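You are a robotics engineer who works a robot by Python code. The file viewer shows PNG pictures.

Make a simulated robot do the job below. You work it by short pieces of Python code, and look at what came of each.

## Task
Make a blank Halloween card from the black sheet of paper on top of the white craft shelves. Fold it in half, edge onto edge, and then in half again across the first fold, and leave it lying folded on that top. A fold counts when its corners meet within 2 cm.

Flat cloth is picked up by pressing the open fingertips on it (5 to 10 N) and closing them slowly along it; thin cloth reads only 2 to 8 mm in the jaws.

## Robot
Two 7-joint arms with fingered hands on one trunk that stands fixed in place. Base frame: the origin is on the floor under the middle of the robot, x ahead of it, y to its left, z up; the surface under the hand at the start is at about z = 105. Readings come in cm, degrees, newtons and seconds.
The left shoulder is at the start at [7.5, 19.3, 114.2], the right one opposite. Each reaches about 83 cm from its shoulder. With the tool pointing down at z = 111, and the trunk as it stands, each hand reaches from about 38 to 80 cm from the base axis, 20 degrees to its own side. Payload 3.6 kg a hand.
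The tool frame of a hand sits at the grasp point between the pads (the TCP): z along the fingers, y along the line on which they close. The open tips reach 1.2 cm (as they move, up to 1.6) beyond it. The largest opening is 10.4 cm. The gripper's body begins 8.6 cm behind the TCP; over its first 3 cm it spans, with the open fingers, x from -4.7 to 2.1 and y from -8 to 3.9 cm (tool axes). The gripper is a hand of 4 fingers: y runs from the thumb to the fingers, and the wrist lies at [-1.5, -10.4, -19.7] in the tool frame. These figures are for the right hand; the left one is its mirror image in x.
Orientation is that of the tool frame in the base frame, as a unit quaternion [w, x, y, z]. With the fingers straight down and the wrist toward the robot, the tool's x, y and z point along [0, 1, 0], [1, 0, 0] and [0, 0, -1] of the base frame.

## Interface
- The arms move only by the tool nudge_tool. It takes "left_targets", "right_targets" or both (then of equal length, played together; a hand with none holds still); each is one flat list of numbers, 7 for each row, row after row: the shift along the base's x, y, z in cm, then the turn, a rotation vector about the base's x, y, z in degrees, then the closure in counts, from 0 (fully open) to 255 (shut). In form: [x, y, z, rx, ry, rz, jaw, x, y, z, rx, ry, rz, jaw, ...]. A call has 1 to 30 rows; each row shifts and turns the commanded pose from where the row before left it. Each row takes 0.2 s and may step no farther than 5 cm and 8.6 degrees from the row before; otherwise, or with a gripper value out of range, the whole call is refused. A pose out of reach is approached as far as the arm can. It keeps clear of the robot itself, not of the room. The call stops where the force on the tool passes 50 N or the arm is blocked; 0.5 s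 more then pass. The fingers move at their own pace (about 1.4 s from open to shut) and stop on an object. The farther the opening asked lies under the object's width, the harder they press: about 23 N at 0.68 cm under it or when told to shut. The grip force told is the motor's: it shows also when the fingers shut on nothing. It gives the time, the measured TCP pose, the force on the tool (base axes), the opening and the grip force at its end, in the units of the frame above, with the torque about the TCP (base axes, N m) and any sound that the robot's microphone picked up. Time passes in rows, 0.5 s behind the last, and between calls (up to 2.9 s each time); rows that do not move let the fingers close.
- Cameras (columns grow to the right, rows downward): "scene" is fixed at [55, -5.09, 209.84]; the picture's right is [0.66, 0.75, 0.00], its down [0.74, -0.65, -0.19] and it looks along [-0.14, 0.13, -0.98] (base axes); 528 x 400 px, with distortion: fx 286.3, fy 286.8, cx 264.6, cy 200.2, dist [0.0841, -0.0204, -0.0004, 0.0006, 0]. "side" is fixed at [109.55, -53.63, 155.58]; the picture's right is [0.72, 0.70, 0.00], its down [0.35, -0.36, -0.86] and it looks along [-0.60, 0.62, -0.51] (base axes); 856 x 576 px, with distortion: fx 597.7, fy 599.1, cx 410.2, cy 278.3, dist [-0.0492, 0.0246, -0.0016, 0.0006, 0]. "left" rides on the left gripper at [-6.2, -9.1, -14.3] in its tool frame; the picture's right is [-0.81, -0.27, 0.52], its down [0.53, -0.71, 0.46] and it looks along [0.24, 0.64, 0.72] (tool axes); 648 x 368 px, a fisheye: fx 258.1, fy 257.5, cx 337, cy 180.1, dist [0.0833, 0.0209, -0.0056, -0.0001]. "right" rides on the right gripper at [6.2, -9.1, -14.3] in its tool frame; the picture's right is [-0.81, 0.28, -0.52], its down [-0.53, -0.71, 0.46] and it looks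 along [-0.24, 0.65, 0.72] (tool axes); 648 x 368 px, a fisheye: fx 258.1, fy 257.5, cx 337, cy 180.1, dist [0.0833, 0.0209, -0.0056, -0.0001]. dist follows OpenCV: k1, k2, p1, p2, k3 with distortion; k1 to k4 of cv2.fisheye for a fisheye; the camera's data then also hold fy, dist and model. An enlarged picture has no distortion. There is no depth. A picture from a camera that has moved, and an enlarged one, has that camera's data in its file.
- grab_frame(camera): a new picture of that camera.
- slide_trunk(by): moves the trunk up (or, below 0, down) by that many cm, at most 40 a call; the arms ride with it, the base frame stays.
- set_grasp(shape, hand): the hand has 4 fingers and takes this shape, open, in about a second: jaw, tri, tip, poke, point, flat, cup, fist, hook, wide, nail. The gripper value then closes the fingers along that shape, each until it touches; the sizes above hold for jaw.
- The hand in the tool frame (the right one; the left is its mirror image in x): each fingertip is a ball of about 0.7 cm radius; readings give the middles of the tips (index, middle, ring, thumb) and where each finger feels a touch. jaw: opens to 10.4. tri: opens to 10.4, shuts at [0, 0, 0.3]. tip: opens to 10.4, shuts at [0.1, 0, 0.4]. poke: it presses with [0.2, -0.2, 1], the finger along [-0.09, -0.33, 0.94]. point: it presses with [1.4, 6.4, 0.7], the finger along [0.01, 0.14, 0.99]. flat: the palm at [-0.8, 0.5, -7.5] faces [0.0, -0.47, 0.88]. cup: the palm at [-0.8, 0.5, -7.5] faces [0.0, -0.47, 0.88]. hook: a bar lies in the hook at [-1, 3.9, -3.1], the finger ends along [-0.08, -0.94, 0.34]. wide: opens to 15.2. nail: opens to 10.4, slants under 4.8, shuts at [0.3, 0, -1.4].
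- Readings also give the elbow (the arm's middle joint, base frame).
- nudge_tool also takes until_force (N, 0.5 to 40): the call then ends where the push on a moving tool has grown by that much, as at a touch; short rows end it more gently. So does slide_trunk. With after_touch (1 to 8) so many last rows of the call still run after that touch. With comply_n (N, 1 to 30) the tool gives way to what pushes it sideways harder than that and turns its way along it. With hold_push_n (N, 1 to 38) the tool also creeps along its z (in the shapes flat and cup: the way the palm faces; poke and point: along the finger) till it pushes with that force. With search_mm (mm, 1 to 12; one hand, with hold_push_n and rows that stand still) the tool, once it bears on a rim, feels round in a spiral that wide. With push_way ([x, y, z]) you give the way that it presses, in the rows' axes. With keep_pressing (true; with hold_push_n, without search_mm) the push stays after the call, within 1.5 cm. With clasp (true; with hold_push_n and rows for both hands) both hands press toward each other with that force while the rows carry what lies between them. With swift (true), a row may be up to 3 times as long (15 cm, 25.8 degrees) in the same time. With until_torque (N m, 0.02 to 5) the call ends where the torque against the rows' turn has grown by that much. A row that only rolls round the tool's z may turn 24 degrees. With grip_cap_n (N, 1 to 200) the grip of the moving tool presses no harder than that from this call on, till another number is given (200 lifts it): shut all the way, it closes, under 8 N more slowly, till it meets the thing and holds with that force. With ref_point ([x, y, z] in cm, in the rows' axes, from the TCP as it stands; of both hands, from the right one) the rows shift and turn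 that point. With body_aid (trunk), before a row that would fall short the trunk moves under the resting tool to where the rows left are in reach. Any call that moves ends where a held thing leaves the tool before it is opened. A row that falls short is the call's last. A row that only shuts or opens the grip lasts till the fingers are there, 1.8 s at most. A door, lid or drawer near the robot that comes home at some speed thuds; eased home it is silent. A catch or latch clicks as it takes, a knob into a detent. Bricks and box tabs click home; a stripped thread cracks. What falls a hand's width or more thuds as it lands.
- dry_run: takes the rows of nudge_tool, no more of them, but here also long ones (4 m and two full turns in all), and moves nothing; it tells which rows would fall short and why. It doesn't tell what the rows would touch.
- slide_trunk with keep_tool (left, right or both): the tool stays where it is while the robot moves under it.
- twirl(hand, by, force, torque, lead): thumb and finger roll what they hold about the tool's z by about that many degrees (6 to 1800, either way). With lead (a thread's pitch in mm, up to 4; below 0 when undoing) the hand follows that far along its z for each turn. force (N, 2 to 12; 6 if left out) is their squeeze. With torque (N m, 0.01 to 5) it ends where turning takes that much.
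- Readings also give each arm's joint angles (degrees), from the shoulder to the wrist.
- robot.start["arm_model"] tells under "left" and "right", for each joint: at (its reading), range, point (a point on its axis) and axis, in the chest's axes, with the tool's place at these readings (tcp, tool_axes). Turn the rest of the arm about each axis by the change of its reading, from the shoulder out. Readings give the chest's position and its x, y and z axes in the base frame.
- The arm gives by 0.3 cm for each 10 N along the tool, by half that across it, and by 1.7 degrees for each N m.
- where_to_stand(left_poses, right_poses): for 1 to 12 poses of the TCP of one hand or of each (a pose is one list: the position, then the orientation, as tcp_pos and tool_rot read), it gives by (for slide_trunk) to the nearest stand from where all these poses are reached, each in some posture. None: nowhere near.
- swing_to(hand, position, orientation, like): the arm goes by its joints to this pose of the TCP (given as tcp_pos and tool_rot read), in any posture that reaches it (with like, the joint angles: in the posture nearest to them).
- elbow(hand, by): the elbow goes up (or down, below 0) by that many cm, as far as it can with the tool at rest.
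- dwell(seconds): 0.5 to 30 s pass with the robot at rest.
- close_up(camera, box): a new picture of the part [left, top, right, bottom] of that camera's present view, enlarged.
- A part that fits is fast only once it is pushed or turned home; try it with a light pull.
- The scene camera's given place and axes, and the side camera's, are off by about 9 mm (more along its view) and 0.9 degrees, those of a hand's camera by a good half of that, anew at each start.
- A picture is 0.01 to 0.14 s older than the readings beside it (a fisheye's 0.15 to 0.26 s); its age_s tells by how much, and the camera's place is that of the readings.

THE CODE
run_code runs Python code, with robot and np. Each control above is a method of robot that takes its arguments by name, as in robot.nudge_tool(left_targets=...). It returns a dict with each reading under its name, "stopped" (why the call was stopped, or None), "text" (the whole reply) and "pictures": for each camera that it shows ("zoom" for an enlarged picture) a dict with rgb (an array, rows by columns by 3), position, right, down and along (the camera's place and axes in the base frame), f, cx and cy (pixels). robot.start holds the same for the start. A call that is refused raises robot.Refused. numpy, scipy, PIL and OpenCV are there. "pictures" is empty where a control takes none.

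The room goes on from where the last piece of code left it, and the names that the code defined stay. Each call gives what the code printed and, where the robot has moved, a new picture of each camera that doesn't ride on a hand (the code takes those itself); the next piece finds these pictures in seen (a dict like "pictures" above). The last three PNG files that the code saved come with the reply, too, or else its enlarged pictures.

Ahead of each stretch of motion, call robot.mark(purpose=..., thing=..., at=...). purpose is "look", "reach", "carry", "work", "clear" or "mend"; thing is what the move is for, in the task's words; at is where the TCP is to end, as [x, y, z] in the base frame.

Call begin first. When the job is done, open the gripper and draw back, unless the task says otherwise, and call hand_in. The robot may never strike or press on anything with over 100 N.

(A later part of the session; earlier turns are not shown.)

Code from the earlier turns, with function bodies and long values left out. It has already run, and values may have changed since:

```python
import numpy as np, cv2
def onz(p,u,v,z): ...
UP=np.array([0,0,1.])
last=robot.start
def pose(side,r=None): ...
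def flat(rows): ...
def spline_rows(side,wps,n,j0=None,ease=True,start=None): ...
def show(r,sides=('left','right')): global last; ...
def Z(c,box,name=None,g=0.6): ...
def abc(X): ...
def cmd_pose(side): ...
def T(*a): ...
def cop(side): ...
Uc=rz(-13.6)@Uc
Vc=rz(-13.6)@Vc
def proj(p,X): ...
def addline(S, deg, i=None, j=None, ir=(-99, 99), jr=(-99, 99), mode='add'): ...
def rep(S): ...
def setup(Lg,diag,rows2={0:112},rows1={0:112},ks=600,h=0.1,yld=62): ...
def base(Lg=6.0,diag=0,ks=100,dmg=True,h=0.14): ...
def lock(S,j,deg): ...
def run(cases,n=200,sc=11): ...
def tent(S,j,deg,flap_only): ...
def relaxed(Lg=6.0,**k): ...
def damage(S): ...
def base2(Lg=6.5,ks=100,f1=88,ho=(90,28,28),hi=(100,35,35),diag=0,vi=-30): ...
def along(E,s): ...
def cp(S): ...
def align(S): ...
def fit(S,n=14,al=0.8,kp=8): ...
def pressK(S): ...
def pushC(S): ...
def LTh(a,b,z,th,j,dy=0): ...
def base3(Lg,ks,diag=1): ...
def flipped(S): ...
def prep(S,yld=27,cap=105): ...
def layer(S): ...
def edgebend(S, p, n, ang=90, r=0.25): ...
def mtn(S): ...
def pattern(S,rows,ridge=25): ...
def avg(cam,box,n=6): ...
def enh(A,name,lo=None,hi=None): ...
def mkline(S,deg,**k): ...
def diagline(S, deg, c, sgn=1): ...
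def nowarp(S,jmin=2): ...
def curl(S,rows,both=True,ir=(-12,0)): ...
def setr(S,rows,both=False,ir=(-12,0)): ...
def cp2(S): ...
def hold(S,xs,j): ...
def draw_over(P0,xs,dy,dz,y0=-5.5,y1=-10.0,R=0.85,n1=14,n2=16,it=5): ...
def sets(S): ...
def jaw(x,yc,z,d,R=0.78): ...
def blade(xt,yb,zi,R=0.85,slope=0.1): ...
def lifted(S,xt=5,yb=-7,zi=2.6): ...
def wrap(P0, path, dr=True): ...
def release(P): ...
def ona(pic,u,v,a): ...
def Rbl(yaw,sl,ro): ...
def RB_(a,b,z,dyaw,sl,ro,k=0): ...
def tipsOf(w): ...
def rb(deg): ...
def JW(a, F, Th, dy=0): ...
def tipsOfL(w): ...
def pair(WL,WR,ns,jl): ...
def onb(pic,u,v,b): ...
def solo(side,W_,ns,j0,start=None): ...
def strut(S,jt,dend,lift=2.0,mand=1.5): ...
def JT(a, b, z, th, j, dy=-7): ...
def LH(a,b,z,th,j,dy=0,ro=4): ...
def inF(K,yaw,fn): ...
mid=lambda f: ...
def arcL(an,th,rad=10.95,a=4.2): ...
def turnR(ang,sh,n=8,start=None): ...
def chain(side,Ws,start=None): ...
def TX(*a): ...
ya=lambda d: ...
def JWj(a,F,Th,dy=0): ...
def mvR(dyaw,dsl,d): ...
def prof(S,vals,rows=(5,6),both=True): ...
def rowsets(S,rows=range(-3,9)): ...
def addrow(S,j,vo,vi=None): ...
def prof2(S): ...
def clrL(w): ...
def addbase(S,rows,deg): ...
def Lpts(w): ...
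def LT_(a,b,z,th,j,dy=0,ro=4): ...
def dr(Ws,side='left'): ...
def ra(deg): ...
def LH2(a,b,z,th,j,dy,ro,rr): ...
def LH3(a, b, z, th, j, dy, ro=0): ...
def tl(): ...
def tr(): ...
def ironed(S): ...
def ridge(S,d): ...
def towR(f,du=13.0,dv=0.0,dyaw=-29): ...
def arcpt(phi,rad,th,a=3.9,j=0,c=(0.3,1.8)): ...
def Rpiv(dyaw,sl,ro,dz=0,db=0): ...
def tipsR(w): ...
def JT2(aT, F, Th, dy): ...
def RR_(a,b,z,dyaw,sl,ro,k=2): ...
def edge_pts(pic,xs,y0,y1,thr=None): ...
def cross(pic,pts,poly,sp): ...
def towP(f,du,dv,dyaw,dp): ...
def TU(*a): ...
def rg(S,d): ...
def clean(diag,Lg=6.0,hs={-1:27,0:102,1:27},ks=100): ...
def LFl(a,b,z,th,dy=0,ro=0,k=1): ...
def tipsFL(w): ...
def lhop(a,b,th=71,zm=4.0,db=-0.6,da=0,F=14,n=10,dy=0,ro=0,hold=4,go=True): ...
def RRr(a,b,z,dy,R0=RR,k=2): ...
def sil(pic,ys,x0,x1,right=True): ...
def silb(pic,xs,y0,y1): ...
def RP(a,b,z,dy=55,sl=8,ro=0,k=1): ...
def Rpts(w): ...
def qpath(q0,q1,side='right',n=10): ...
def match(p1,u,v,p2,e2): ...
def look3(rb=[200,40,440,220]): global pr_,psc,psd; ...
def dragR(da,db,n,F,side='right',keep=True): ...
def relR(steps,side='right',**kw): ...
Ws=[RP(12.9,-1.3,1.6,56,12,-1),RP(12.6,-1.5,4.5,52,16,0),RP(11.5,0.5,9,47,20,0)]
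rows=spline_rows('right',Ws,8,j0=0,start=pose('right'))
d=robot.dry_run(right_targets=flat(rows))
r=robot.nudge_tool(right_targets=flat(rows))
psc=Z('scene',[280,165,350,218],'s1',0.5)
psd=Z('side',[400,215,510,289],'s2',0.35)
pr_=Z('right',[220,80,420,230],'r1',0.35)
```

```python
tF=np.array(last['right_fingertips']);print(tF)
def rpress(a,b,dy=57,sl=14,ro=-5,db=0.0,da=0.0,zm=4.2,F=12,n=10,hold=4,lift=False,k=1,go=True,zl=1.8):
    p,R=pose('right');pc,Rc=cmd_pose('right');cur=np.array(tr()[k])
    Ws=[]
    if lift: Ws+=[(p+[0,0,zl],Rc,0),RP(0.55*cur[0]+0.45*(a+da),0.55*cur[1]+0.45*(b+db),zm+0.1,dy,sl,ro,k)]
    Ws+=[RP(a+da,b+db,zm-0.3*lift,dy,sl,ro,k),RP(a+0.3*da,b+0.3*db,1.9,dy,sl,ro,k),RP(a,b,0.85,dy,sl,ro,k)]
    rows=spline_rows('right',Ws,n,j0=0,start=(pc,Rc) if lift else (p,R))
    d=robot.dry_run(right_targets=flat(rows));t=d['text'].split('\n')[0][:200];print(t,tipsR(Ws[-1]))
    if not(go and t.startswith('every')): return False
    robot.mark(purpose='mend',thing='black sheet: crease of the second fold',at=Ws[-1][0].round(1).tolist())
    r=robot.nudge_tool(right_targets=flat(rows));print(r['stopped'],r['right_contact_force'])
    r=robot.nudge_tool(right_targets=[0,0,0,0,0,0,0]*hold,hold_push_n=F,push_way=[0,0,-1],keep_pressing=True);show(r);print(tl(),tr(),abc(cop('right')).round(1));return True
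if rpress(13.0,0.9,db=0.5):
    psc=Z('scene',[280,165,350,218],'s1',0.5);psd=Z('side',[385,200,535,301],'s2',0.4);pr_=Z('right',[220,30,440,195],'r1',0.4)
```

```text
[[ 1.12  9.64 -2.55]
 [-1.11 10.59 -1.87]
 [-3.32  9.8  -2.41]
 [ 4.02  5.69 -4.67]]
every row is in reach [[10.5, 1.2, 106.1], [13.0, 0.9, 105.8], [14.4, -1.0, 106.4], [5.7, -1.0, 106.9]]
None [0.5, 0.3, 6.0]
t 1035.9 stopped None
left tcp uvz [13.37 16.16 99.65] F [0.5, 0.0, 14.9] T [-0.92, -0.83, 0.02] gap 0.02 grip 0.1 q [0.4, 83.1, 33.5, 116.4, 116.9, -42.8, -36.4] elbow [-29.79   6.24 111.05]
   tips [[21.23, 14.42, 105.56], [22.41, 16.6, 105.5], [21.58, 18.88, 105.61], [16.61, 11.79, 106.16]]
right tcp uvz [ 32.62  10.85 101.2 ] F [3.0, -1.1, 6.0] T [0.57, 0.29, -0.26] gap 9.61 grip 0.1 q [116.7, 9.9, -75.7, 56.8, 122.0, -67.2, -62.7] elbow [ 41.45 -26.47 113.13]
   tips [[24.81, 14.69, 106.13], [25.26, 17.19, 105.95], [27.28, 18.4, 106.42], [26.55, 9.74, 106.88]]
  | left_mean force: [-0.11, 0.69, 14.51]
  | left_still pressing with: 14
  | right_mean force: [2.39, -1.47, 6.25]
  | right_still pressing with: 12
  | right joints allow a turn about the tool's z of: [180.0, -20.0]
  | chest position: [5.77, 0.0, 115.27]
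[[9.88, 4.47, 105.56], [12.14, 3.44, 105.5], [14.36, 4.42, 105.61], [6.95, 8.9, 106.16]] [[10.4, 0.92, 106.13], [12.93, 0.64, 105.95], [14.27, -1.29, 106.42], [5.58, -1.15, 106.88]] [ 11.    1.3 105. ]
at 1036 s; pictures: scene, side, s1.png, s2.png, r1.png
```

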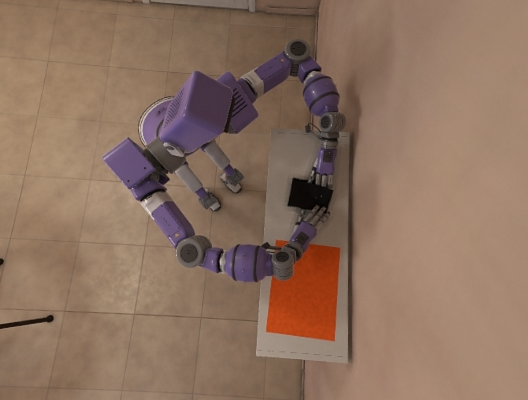

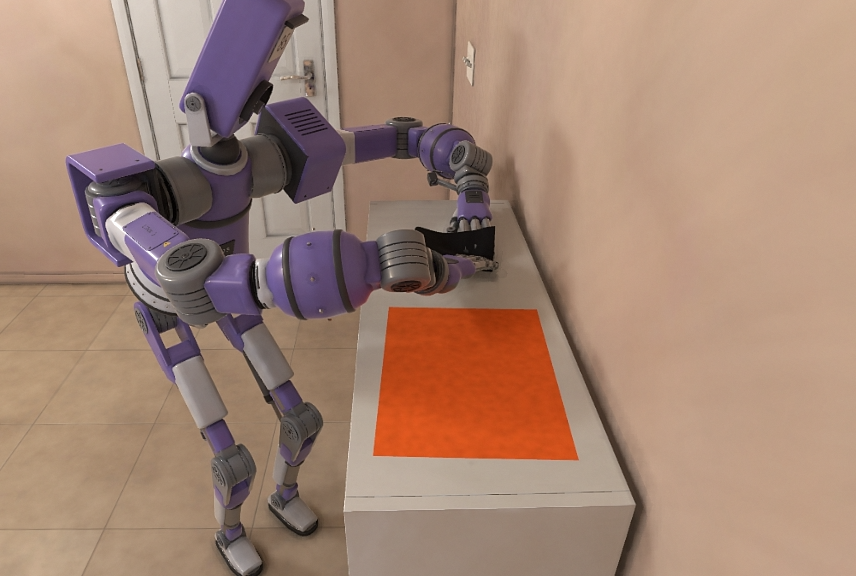

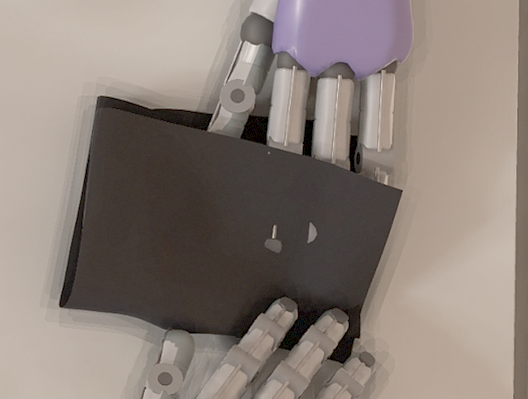

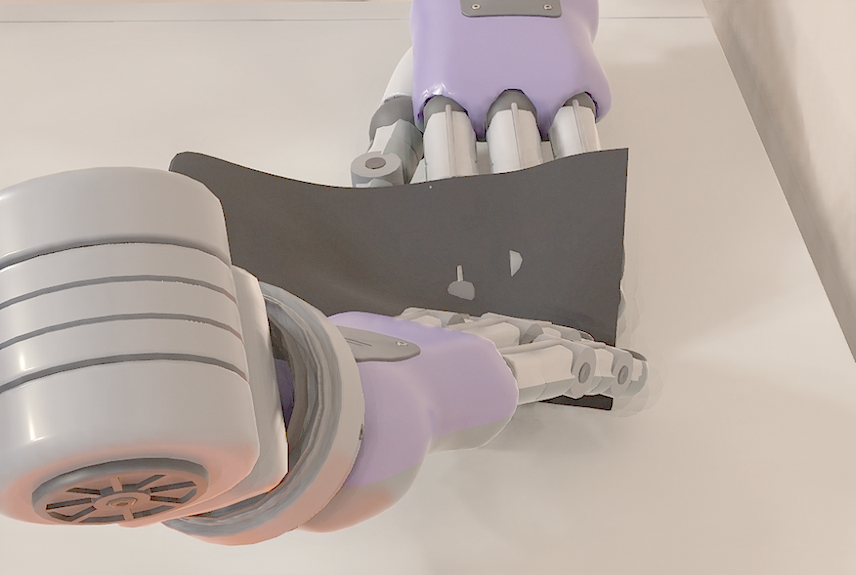

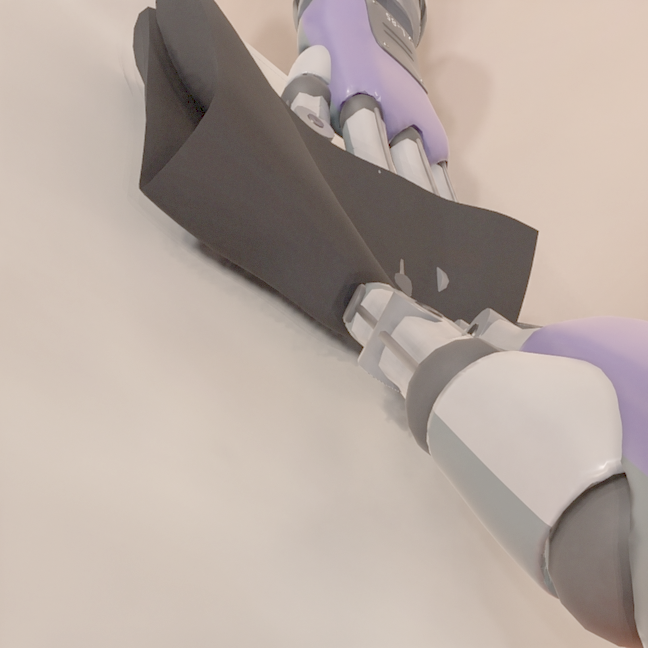

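```python
print('D',T((psc,403,190),(psd,628,149)),'apex',T((psc,350,358),(psd,611,410)),'K',T((psc,60,306),(pr_,141,187)))
psd2=Z('side',[470,250,505,274],'s2',0.3)
psc3=Z('scene',[300,196,334,222],'s1',0.35)
psc2=Z('scene',[305,174,337,198],'s3',0.3)
```

```text
D ([15.0, 6.5, 110.1], [0.05, 0.05]) apex ([14.0, -0.8, 104.8], [0.06, 0.06]) K ([-0.2, 0.1, 106.3], [0.02, 0.02])
at 1036 s; pictures: s2.png, s1.png, s3.png
```

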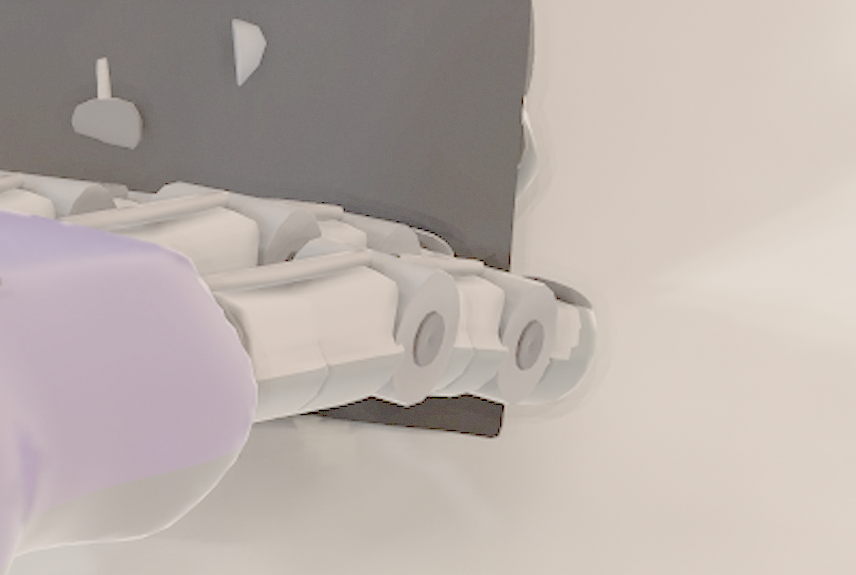

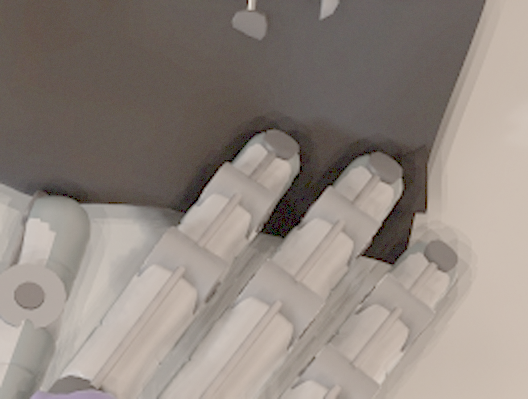

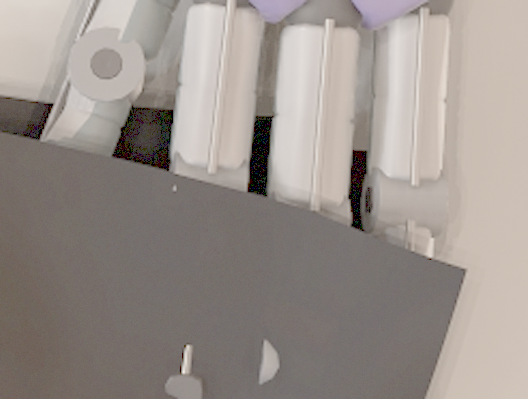

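```python
p,R=pose('right');pc,Rc=cmd_pose('right')
Ws=[(p+[0,0,1.6],Rc,0),RP(12.6,1.6,4.6,53,20,0),RP(12.2,3.4,4.3,50,25,2),RP(12.15,4.3,2.6,50,25,2)]
rows=spline_rows('right',Ws,9,j0=0,start=(pc,Rc))
d=robot.dry_run(right_targets=flat(rows));t=d['text'].split('\n')[0][:200];print(t,tipsR(Ws[-1]))
if t.startswith('every'):
    robot.mark(purpose='mend',thing='black sheet: draw the outer layer taut',at=Ws[-1][0].round(1).tolist())
    r=robot.nudge_tool(right_targets=flat(rows));print(r['right_contact_force'])
    r=robot.nudge_tool(right_targets=[0,0,0,0,0,0,0]*4,hold_push_n=4,push_way=[0,0,-1],keep_pressing=True);show(r);print(tl(),tr())
    psc=Z('scene',[280,165,350,218],'s1',0.5);psd=Z('side',[385,200,535,301],'s2',0.4)
```

```text
every row is in reach [[9.8, 5.0, 108.3], [12.1, 4.3, 107.6], [13.3, 2.2, 108.0], [5.0, 3.8, 110.3]]
[-0.5, -0.3, 0.5]
t 1040.3 stopped None
left tcp uvz [13.29 16.22 99.76] F [0.5, -0.1, 14.5] T [-0.88, -0.8, 0.07] gap 0.0 grip 0.0 q [0.4, 83.0, 33.5, 116.4, 116.9, -42.9, -36.4] elbow [-29.79   6.24 111.05]
   tips [[21.14, 14.47, 105.68], [22.38, 16.68, 105.68], [21.52, 18.88, 105.82], [16.47, 12.08, 106.25]]
right tcp uvz [ 28.32   8.49 105.16] F [0.0, -0.1, 2.4] T [0.3, 0.02, -0.01] gap 0.0 grip 0.1 q [127.9, 8.3, -82.6, 66.4, 117.2, -69.6, -35.4] elbow [ 40.68 -25.78 118.94]
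   tips [[20.94, 14.27, 107.55], [21.47, 16.72, 107.42], [23.74, 17.71, 107.76], [21.66, 9.6, 110.13]]
  | left_mean force: [-0.01, 0.28, 14.38]
  | left_still pressing with: 14
  | right_mean force: [0.27, -0.85, 1.9]
  | right_still pressing with: 4
  | right joints allow a turn about the tool's z of: [150.0, -30.0]
  | chest position: [5.66, -0.0, 115.2]
[[9.93, 4.56, 105.68], [12.23, 3.48, 105.68], [14.36, 4.48, 105.82], [7.23, 9.06, 106.25]] [[9.71, 4.75, 107.55], [12.2, 4.39, 107.42], [13.35, 2.19, 107.76], [5.11, 3.71, 110.13]]
at 1041 s; pictures: scene, side, s1.png, s2.png
```

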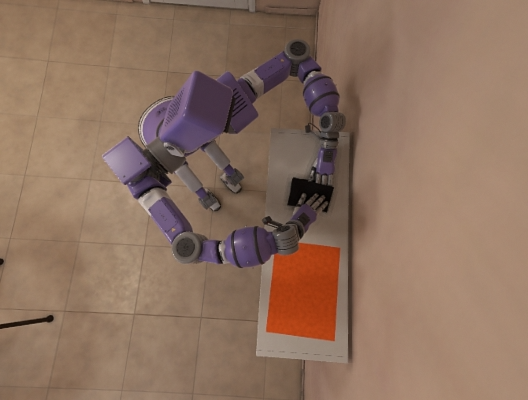

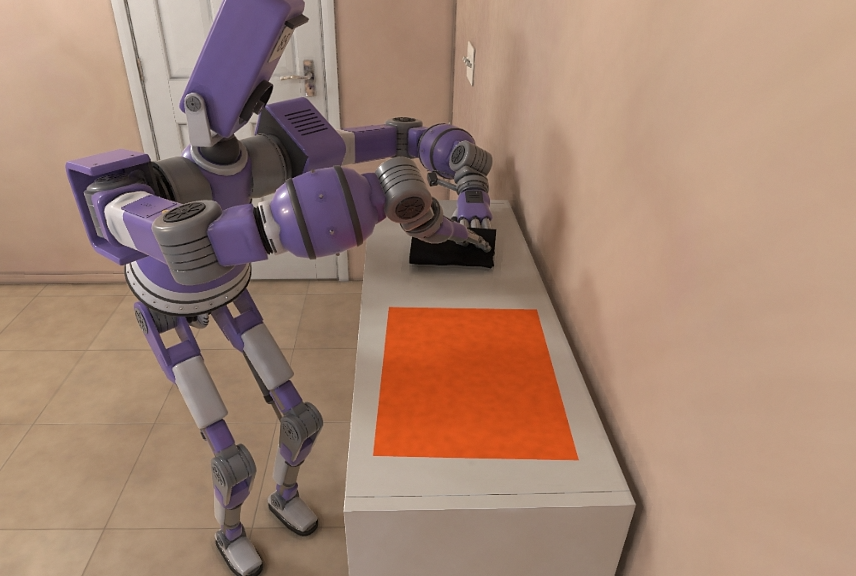

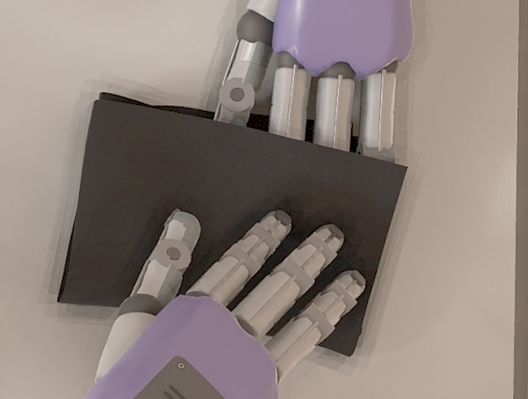

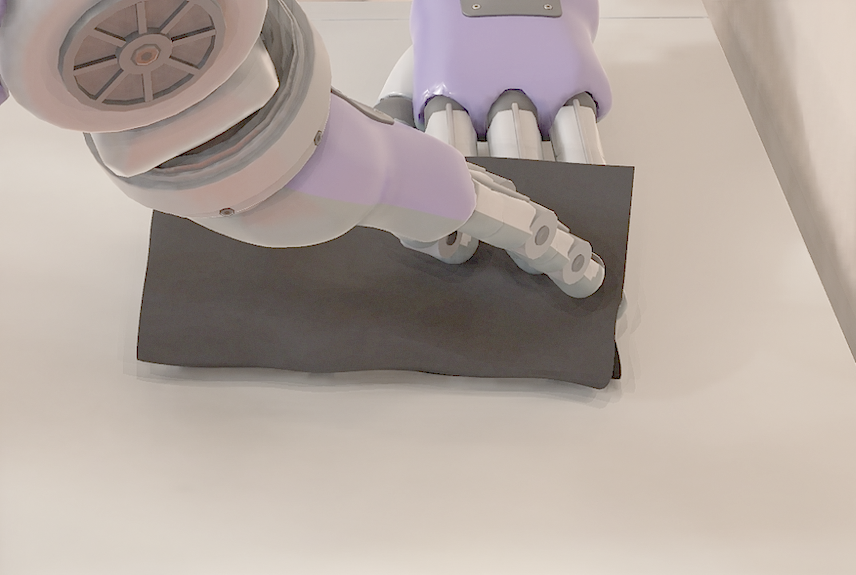

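```python
def dragS(da,db,dz,n,F):
    v=(Uc*da+Vc*db+UP*dz)/n
    r=robot.nudge_tool(right_targets=[v[0],v[1],v[2],0,0,0,0]*n,hold_push_n=F,push_way=[0,0,-1],keep_pressing=True);show(r);print(tl(),tr());return r
robot.mark(purpose='mend',thing='black sheet: draw the outer layer taut',at=(pose('right')[0]+Vc*2.4).round(1).tolist())
r=dragS(0,2.4,0.3,8,4)
psc=Z('scene',[280,165,350,218],'s1',0.5);psd=Z('side',[385,200,535,301],'s2',0.4)
```

```text
t 1042.6 stopped None
left tcp uvz [13.25 16.35 99.62] F [-2.2, 2.4, 13.6] T [-1.15, -1.1, 0.08] gap 0.0 grip 0.2 q [0.4, 82.3, 33.4, 116.5, 116.9, -42.7, -36.8] elbow [-29.42   6.39 110.55]
   tips [[21.14, 14.7, 105.75], [22.27, 16.83, 105.64], [21.4, 19.03, 105.76], [16.4, 12.11, 106.12]]
right tcp uvz [ 26.23   8.65 105.64] F [2.8, -5.7, 3.6] T [0.57, 0.07, -0.54] gap 0.0 grip 0.0 q [128.4, 7.9, -82.5, 69.8, 115.8, -67.3, -30.7] elbow [ 40.37 -25.85 119.22]
   tips [[18.75, 14.63, 108.54], [19.54, 17.07, 108.12], [21.84, 17.93, 108.36], [19.62, 9.83, 110.67]]
  | left_still pressing with: 14
  | right_still pressing with: 4
  | right joints allow a turn about the tool's z of: [140.0, -40.0]
  | chest position: [5.67, -0.03, 115.2]
[[10.16, 4.58, 105.75], [12.37, 3.59, 105.64], [14.5, 4.61, 105.76], [7.26, 9.13, 106.12]] [[9.93, 6.96, 108.54], [12.42, 6.34, 108.12], [13.43, 4.1, 108.36], [5.2, 5.76, 110.67]]
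at 1043 s; pictures: scene, side, s1.png, s2.png
```

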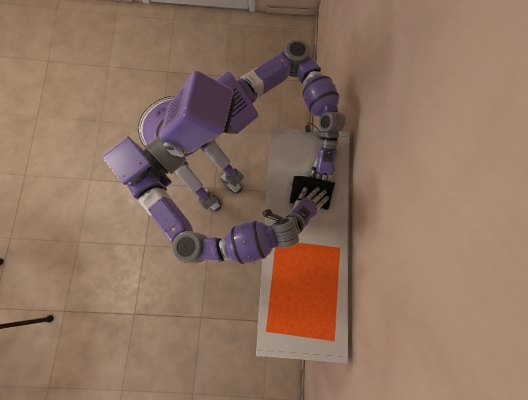

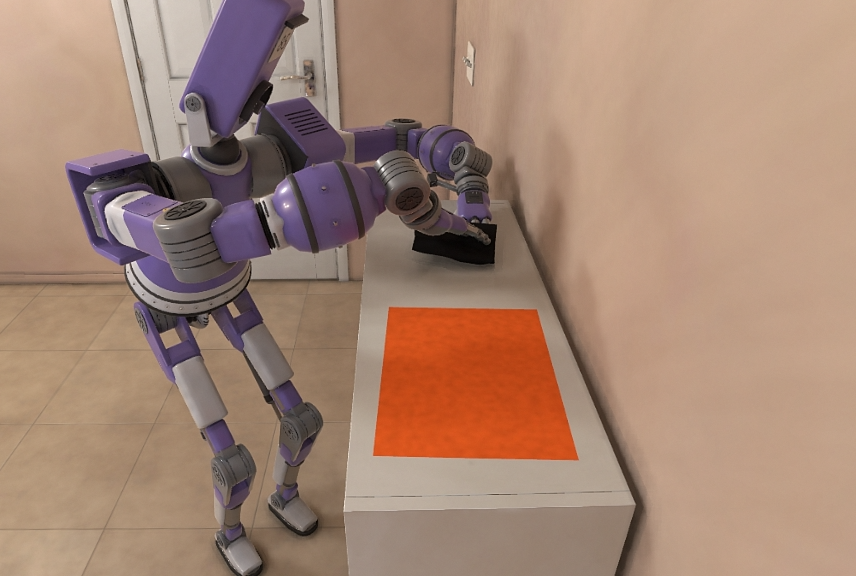

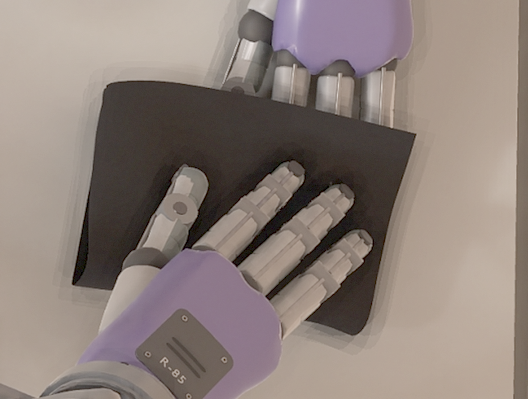

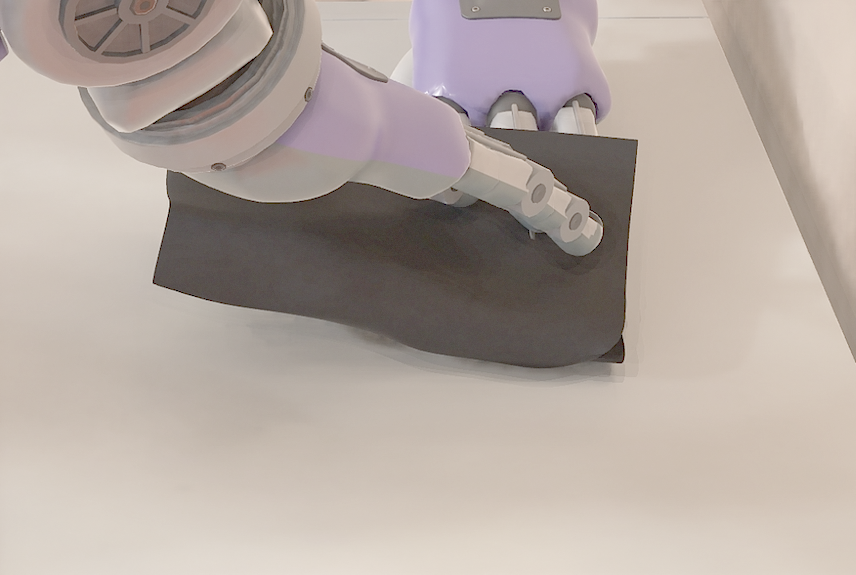

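```python
print('D',T((psc,416,134),(psd,638,140)),'K',T((psc,72,285),(psd,153,283)),'apex',T((psc,358,334),(psd,600,358)))
psd2=Z('side',[450,243,505,273],'s2',0.3)
psc3=Z('scene',[310,194,338,215],'s1',0.35)
pr_=Z('right',[220,60,440,225],'r1',0.4)
```

```text
D ([15.7, 9.5, 108.9], [0.03, 0.03]) K ([0.1, 0.9, 108.2], [0.04, 0.04]) apex ([13.9, 0.2, 106.1], [0.25, 0.25])
at 1043 s; pictures: s2.png, s1.png, r1.png
```

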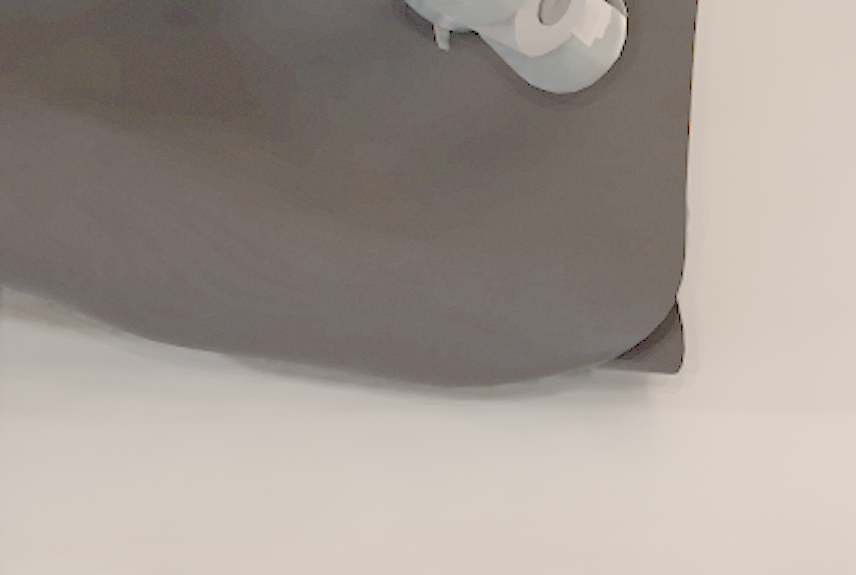

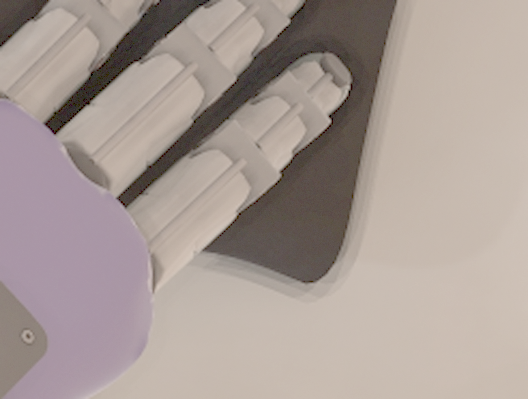

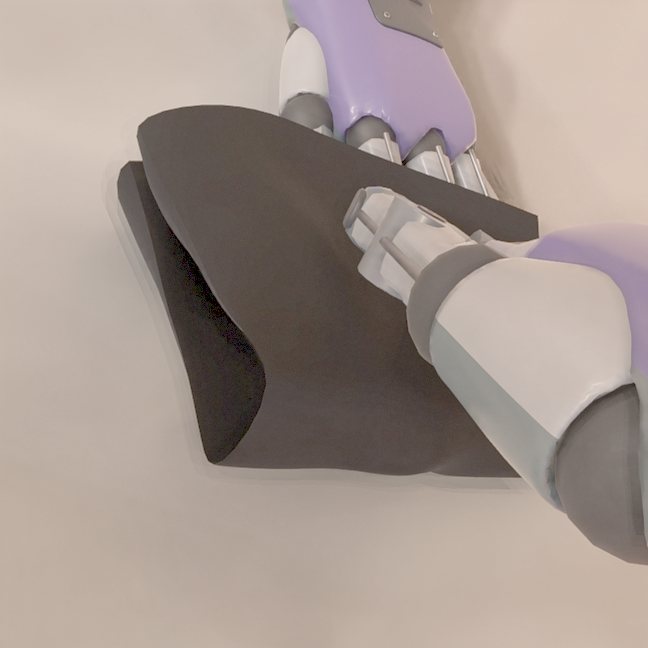

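```python
robot.mark(purpose='mend',thing='black sheet: draw the outer layer taut',at=(pose('right')[0]+Vc*2.3-Uc*0.8).round(1).tolist())
r=dragS(-0.8,2.3,0.1,8,5)
psc=Z('scene',[280,165,350,218],'s1',0.5);psd=Z('side',[385,200,535,301],'s2',0.4);pr_=Z('right',[220,60,440,225],'r1',0.4)
```

```text
t 1044.8 stopped None
left tcp uvz [13.15 16.29 99.5 ] F [-6.3, 5.1, 14.4] T [-1.36, -1.52, 0.03] gap 9.59 grip 0.1 q [0.4, 81.6, 33.3, 116.7, 116.9, -42.2, -37.6] elbow [-29.92   5.88 110.19]
   tips [[20.78, 14.58, 105.73], [22.09, 16.76, 105.65], [21.22, 18.96, 105.77], [16.07, 11.76, 106.05]]
right tcp uvz [ 23.97   8.06 105.93] F [7.3, -5.7, 5.4] T [0.7, 0.12, -0.85] gap 0.0 grip 0.1 q [128.9, 8.5, -82.7, 75.0, 114.2, -64.8, -24.9] elbow [ 40.72 -25.94 119.39]
   tips [[16.46, 14.09, 108.95], [17.33, 16.31, 108.8], [19.75, 17.41, 108.71], [17.4, 9.34, 110.99]]
  | left_still pressing with: 14
  | right_still pressing with: 5
  | right joints allow a turn about the tool's z of: [140.0, -50.0]
  | chest position: [5.67, -0.01, 115.2]
[[10.02, 4.93, 105.73], [12.29, 3.78, 105.65], [14.42, 4.79, 105.77], [6.89, 9.44, 106.05]] [[9.23, 9.21, 108.95], [11.51, 8.49, 108.8], [12.77, 6.15, 108.71], [4.56, 7.95, 110.99]]
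at 1045 s; pictures: scene, side, s1.png, s2.png, r1.png
```

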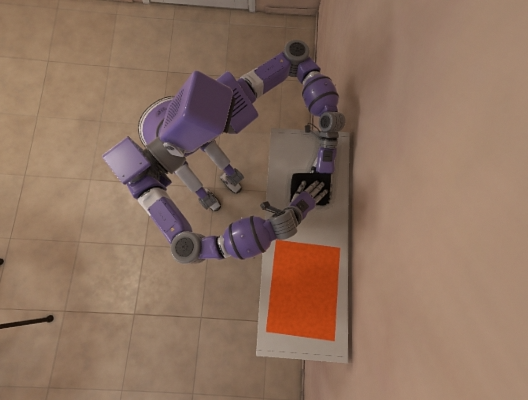

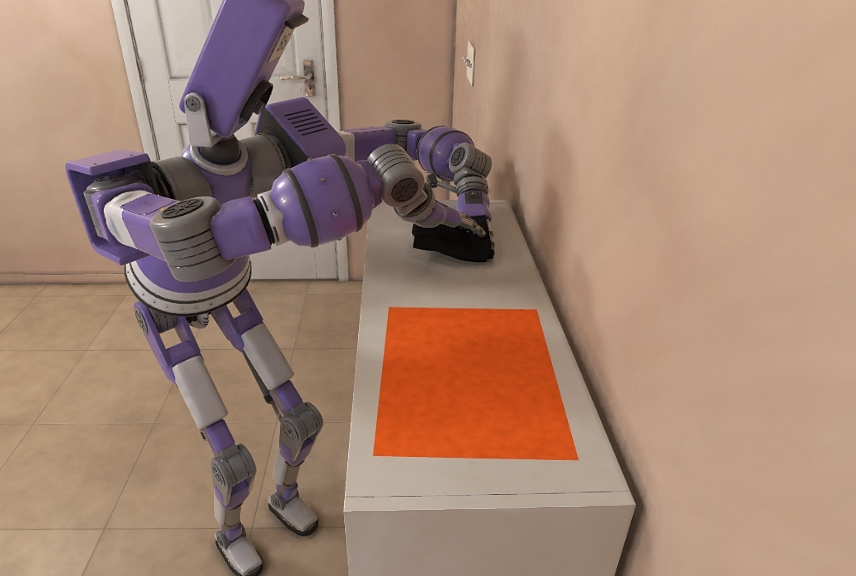

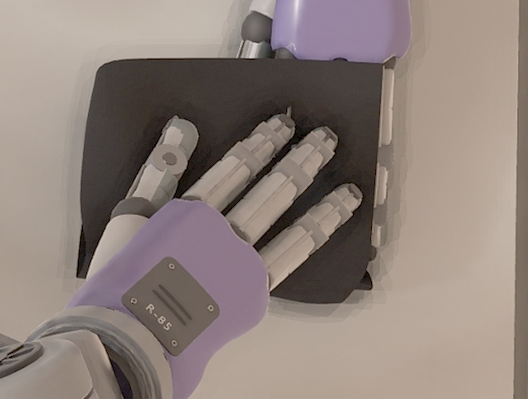

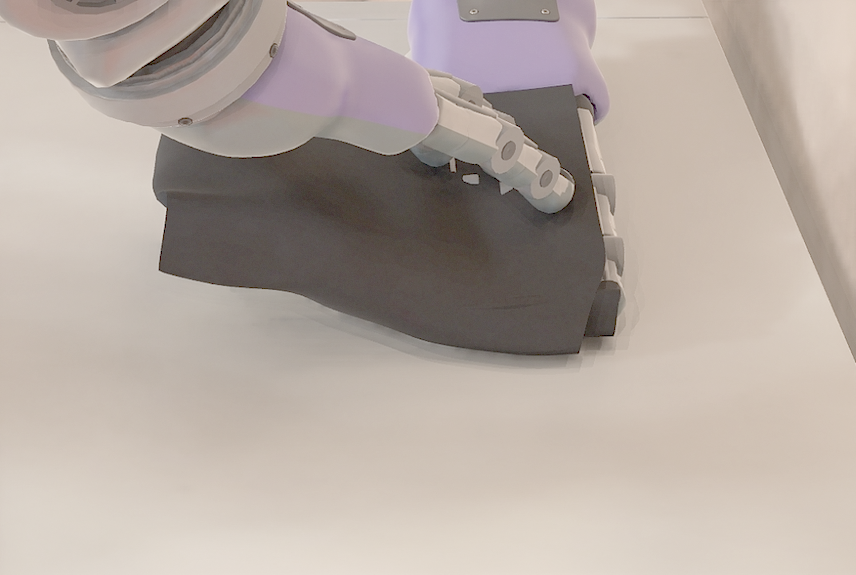

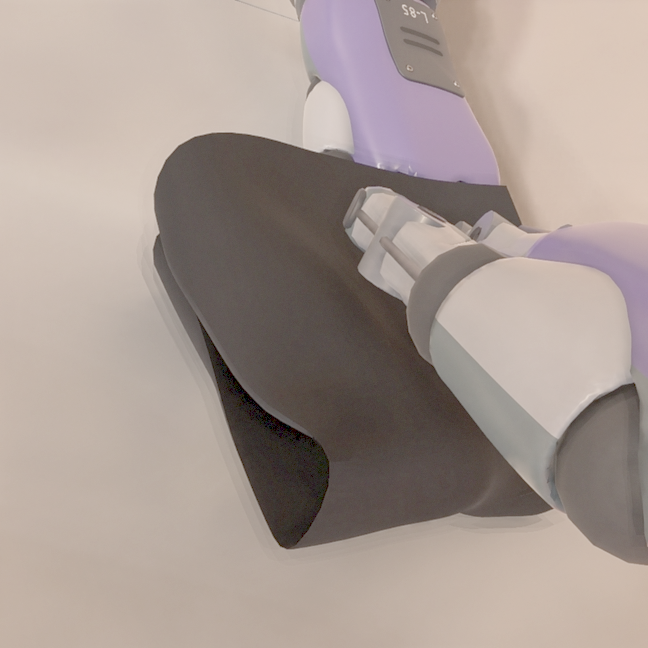

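```python
print('D',T((psc,383,62),(psd,572,85)),'K',T((psc,76,276),(psd,159,270)),'apex out',T((psc,343,301),(psd,579,353)),'apex in',T((psc,372,289),(psd,615,335)))
psd2=Z('side',[455,238,505,268],'s2',0.3)
psc3=Z('scene',[310,190,338,211],'s1',0.35)
```

```text
D ([13.9, 12.7, 109.4], [0.01, 0.01]) K ([0.3, 1.3, 108.4], [0.02, 0.02]) apex out ([13.3, 1.8, 105.3], [0.12, 0.12]) apex in ([14.6, 2.5, 105.6], [0.19, 0.19])
at 1045 s; pictures: s2.png, s1.png
```

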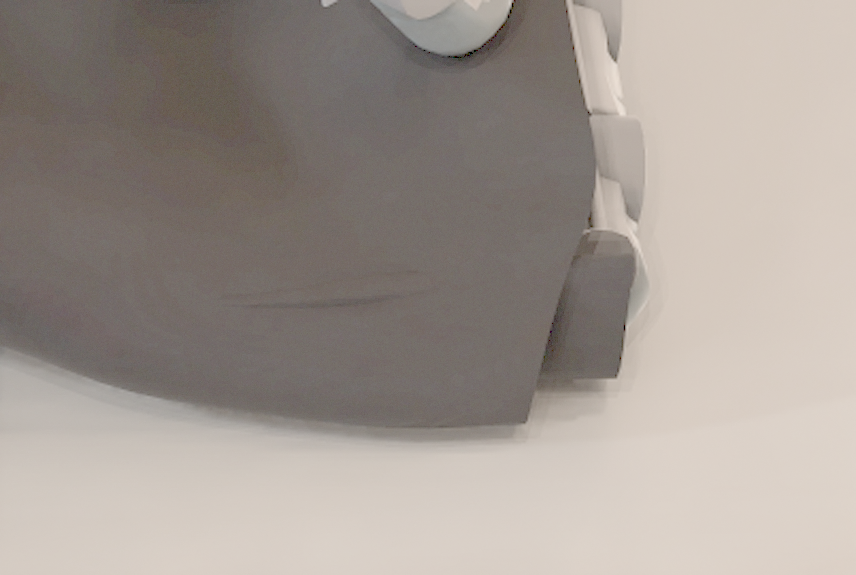

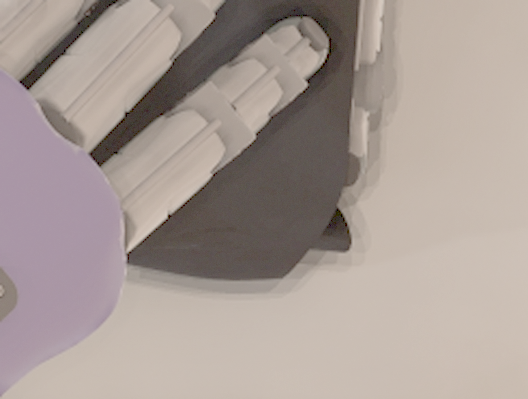

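```python
p,R=pose('right');pc,Rc=cmd_pose('right')
Ws=[(p+[0,0,1.2]-Vc*0.6,Rc,0),RP(12.3,4.5,7.5,50,22,0),RP(12.6,2.0,8.5,50,20,0)]
rows=spline_rows('right',Ws,7,j0=0,start=(pc,Rc))
d=robot.dry_run(right_targets=flat(rows));t=d['text'].split('\n')[0][:200];print(t)
if t.startswith('every'):
    robot.mark(purpose='mend',thing='black sheet: hinge of the second fold',at=Ws[-1][0].round(1).tolist())
    r=robot.nudge_tool(right_targets=flat(rows));show(r);print(tl(),tr())
    psc=Z('scene',[280,165,350,218],'s1',0.5);psd=Z('side',[400,215,510,289],'s2',0.35);pr_=Z('right',[220,80,420,230],'r1',0.35)
```

```text
every row is in reach
t 1047.2 stopped None
left tcp uvz [13.24 16.3  99.77] F [-0.9, 1.8, 14.0] T [-1.01, -1.02, 0.02] gap 9.59 grip 0.0 q [0.5, 83.0, 33.4, 116.4, 116.9, -42.7, -36.5] elbow [-29.77   6.21 110.93]
   tips [[20.92, 14.58, 105.65], [22.36, 16.73, 105.62], [21.42, 18.95, 105.9], [16.24, 12.05, 106.37]]
right tcp uvz [ 30.95   9.19 110.5 ] F [0.8, 0.1, -0.2] T [0.0, 0.01, 0.01] gap 9.63 grip 0.1 q [129.0, 6.7, -75.1, 56.2, 118.9, -76.5, -43.9] elbow [ 39.79 -25.48 119.98]
   tips [[23.2, 14.43, 114.13], [24.11, 16.72, 113.17], [26.08, 17.95, 114.0], [24.46, 9.58, 115.8]]
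  | left_still pressing with: 14
  | right joints allow a turn about the tool's z of: [160.0, -20.0]
  | chest position: [5.67, 0.01, 115.2]
[[10.03, 4.79, 105.65], [12.27, 3.5, 105.62], [14.42, 4.58, 105.9], [7.19, 9.29, 106.37]] [[10.03, 2.5, 114.13], [12.38, 1.76, 113.17], [13.74, -0.13, 114.0], [5.28, 0.91, 115.8]]
at 1047 s; pictures: scene, side, s1.png, s2.png, r1.png
```

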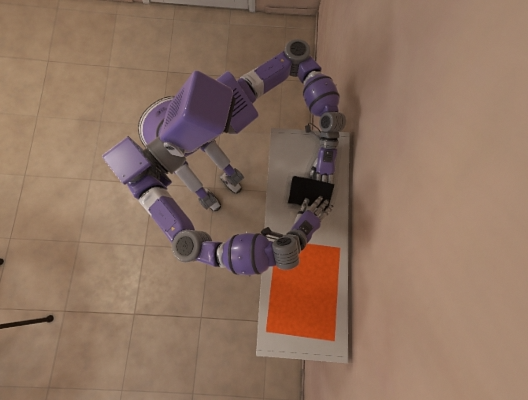

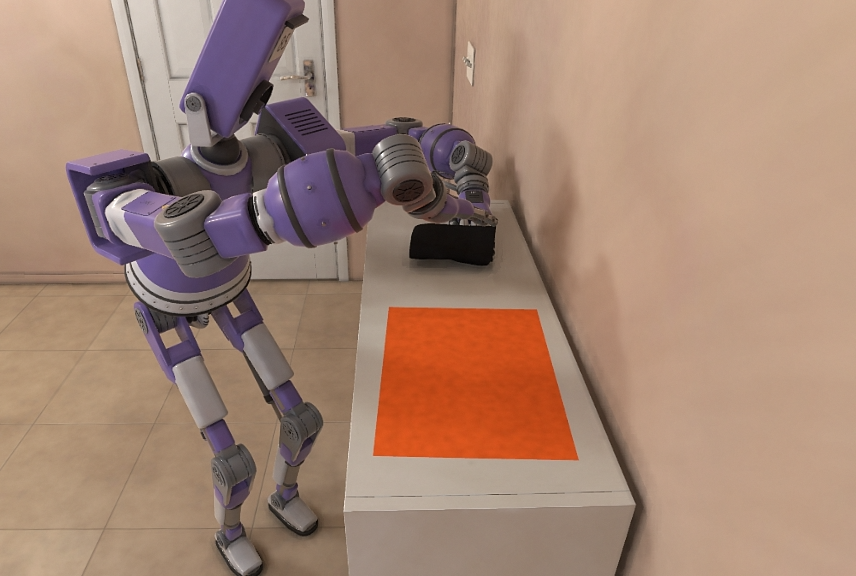

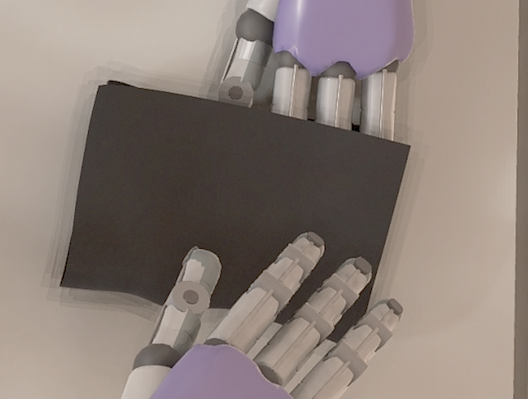

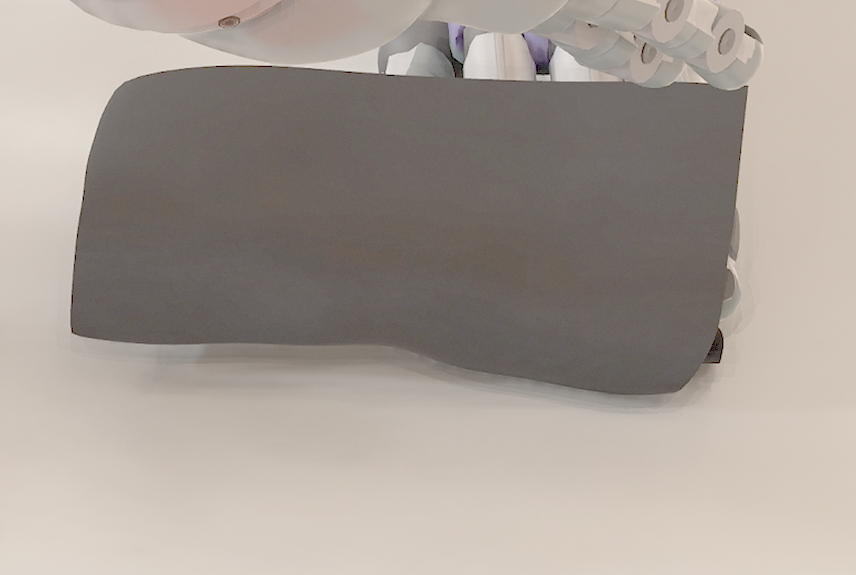

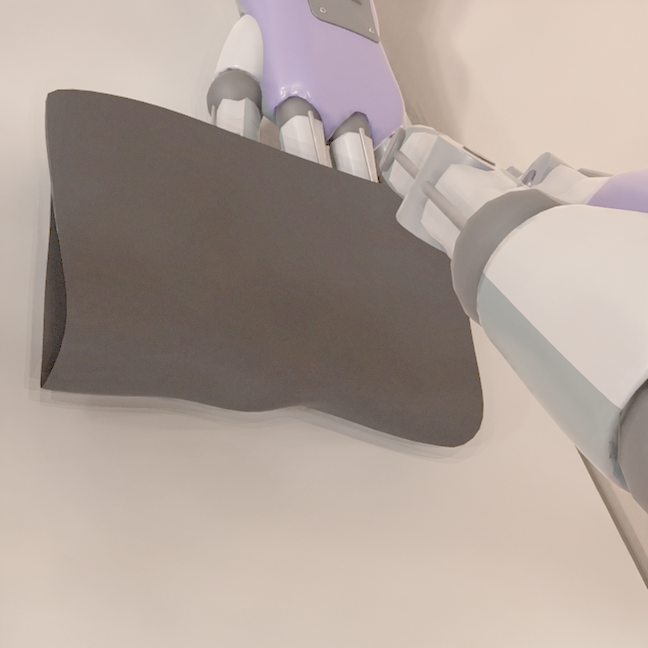

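```python
psd=Z('side',[385,200,535,301],'s2',0.4)
print('D',T((psc,411,145),(psd,629,140)),'K',T((psc,62,287),(psd,140,340)),'M2',abc(onz(psc,108,80,107)).round(1),'M1',abc(onz(psc,99,85,108.8)).round(1))
psc2=Z('scene',[310,174,334,192],'s1',0.3)
tF=np.array(last['right_fingertips'])
W1=[RP(12.0,2.6,7.0,20,17,-3,0),RP(12.3,3.5,4.0,-4,14,-6,0),RP(12.3,3.7,2.3,-4,14,-6,0),RP(11.8,4.7,2.45,-4,14,-6,0),RP(11.8,4.7,2.45,-4,7,20,0)]
for w in W1: print(tipsR(w),Rpts(w))
print(dr(W1,'right'))
```

```text
D ([15.4, 8.9, 109.2], [0.08, 0.08]) K ([-0.3, 1.1, 106.1], [0.07, 0.07]) M2 [  1.2  11.3 107. ] M1 [  0.6  10.5 108.8]
[[12.0, 2.6, 112.0], [13.7, 0.7, 111.2], [13.8, -1.6, 112.1], [7.0, 3.7, 113.2]] {'cam': [24.1, -4.9, 119.7], 'wrist': [31.9, -4.9, 125.1], 'body': [29.8, 2.0, 115.2]}
[[12.3, 3.5, 109.0], [13.2, 1.1, 108.4], [12.3, -1.0, 109.4], [8.1, 6.6, 109.8]] {'cam': [14.4, -3.5, 115.4], 'wrist': [21.2, -6.8, 121.0], 'body': [22.6, 0.8, 111.5]}
[[12.3, 3.7, 107.3], [13.2, 1.3, 106.7], [12.3, -0.8, 107.7], [8.1, 6.8, 108.1]] {'cam': [14.2, -3.5, 113.7], 'wrist': [21.0, -6.8, 119.3], 'body': [22.4, 0.8, 109.8]}
[[11.8, 4.7, 107.4], [12.7, 2.3, 106.8], [11.8, 0.2, 107.8], [7.6, 7.8, 108.3]] {'cam': [13.2, -3.9, 113.8], 'wrist': [20.0, -7.2, 119.5], 'body': [21.3, 0.4, 110.0]}
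[[11.8, 4.7, 107.4], [12.6, 2.7, 106.0], [11.5, 0.4, 105.8], [7.7, 7.6, 109.0]] {'cam': [14.1, -4.4, 113.3], 'wrist': [22.2, -9.0, 115.0], 'body': [20.4, 0.2, 107.1]}
every row is in reach
at 1047 s; pictures: scene, side, s2.png, s1.png
```

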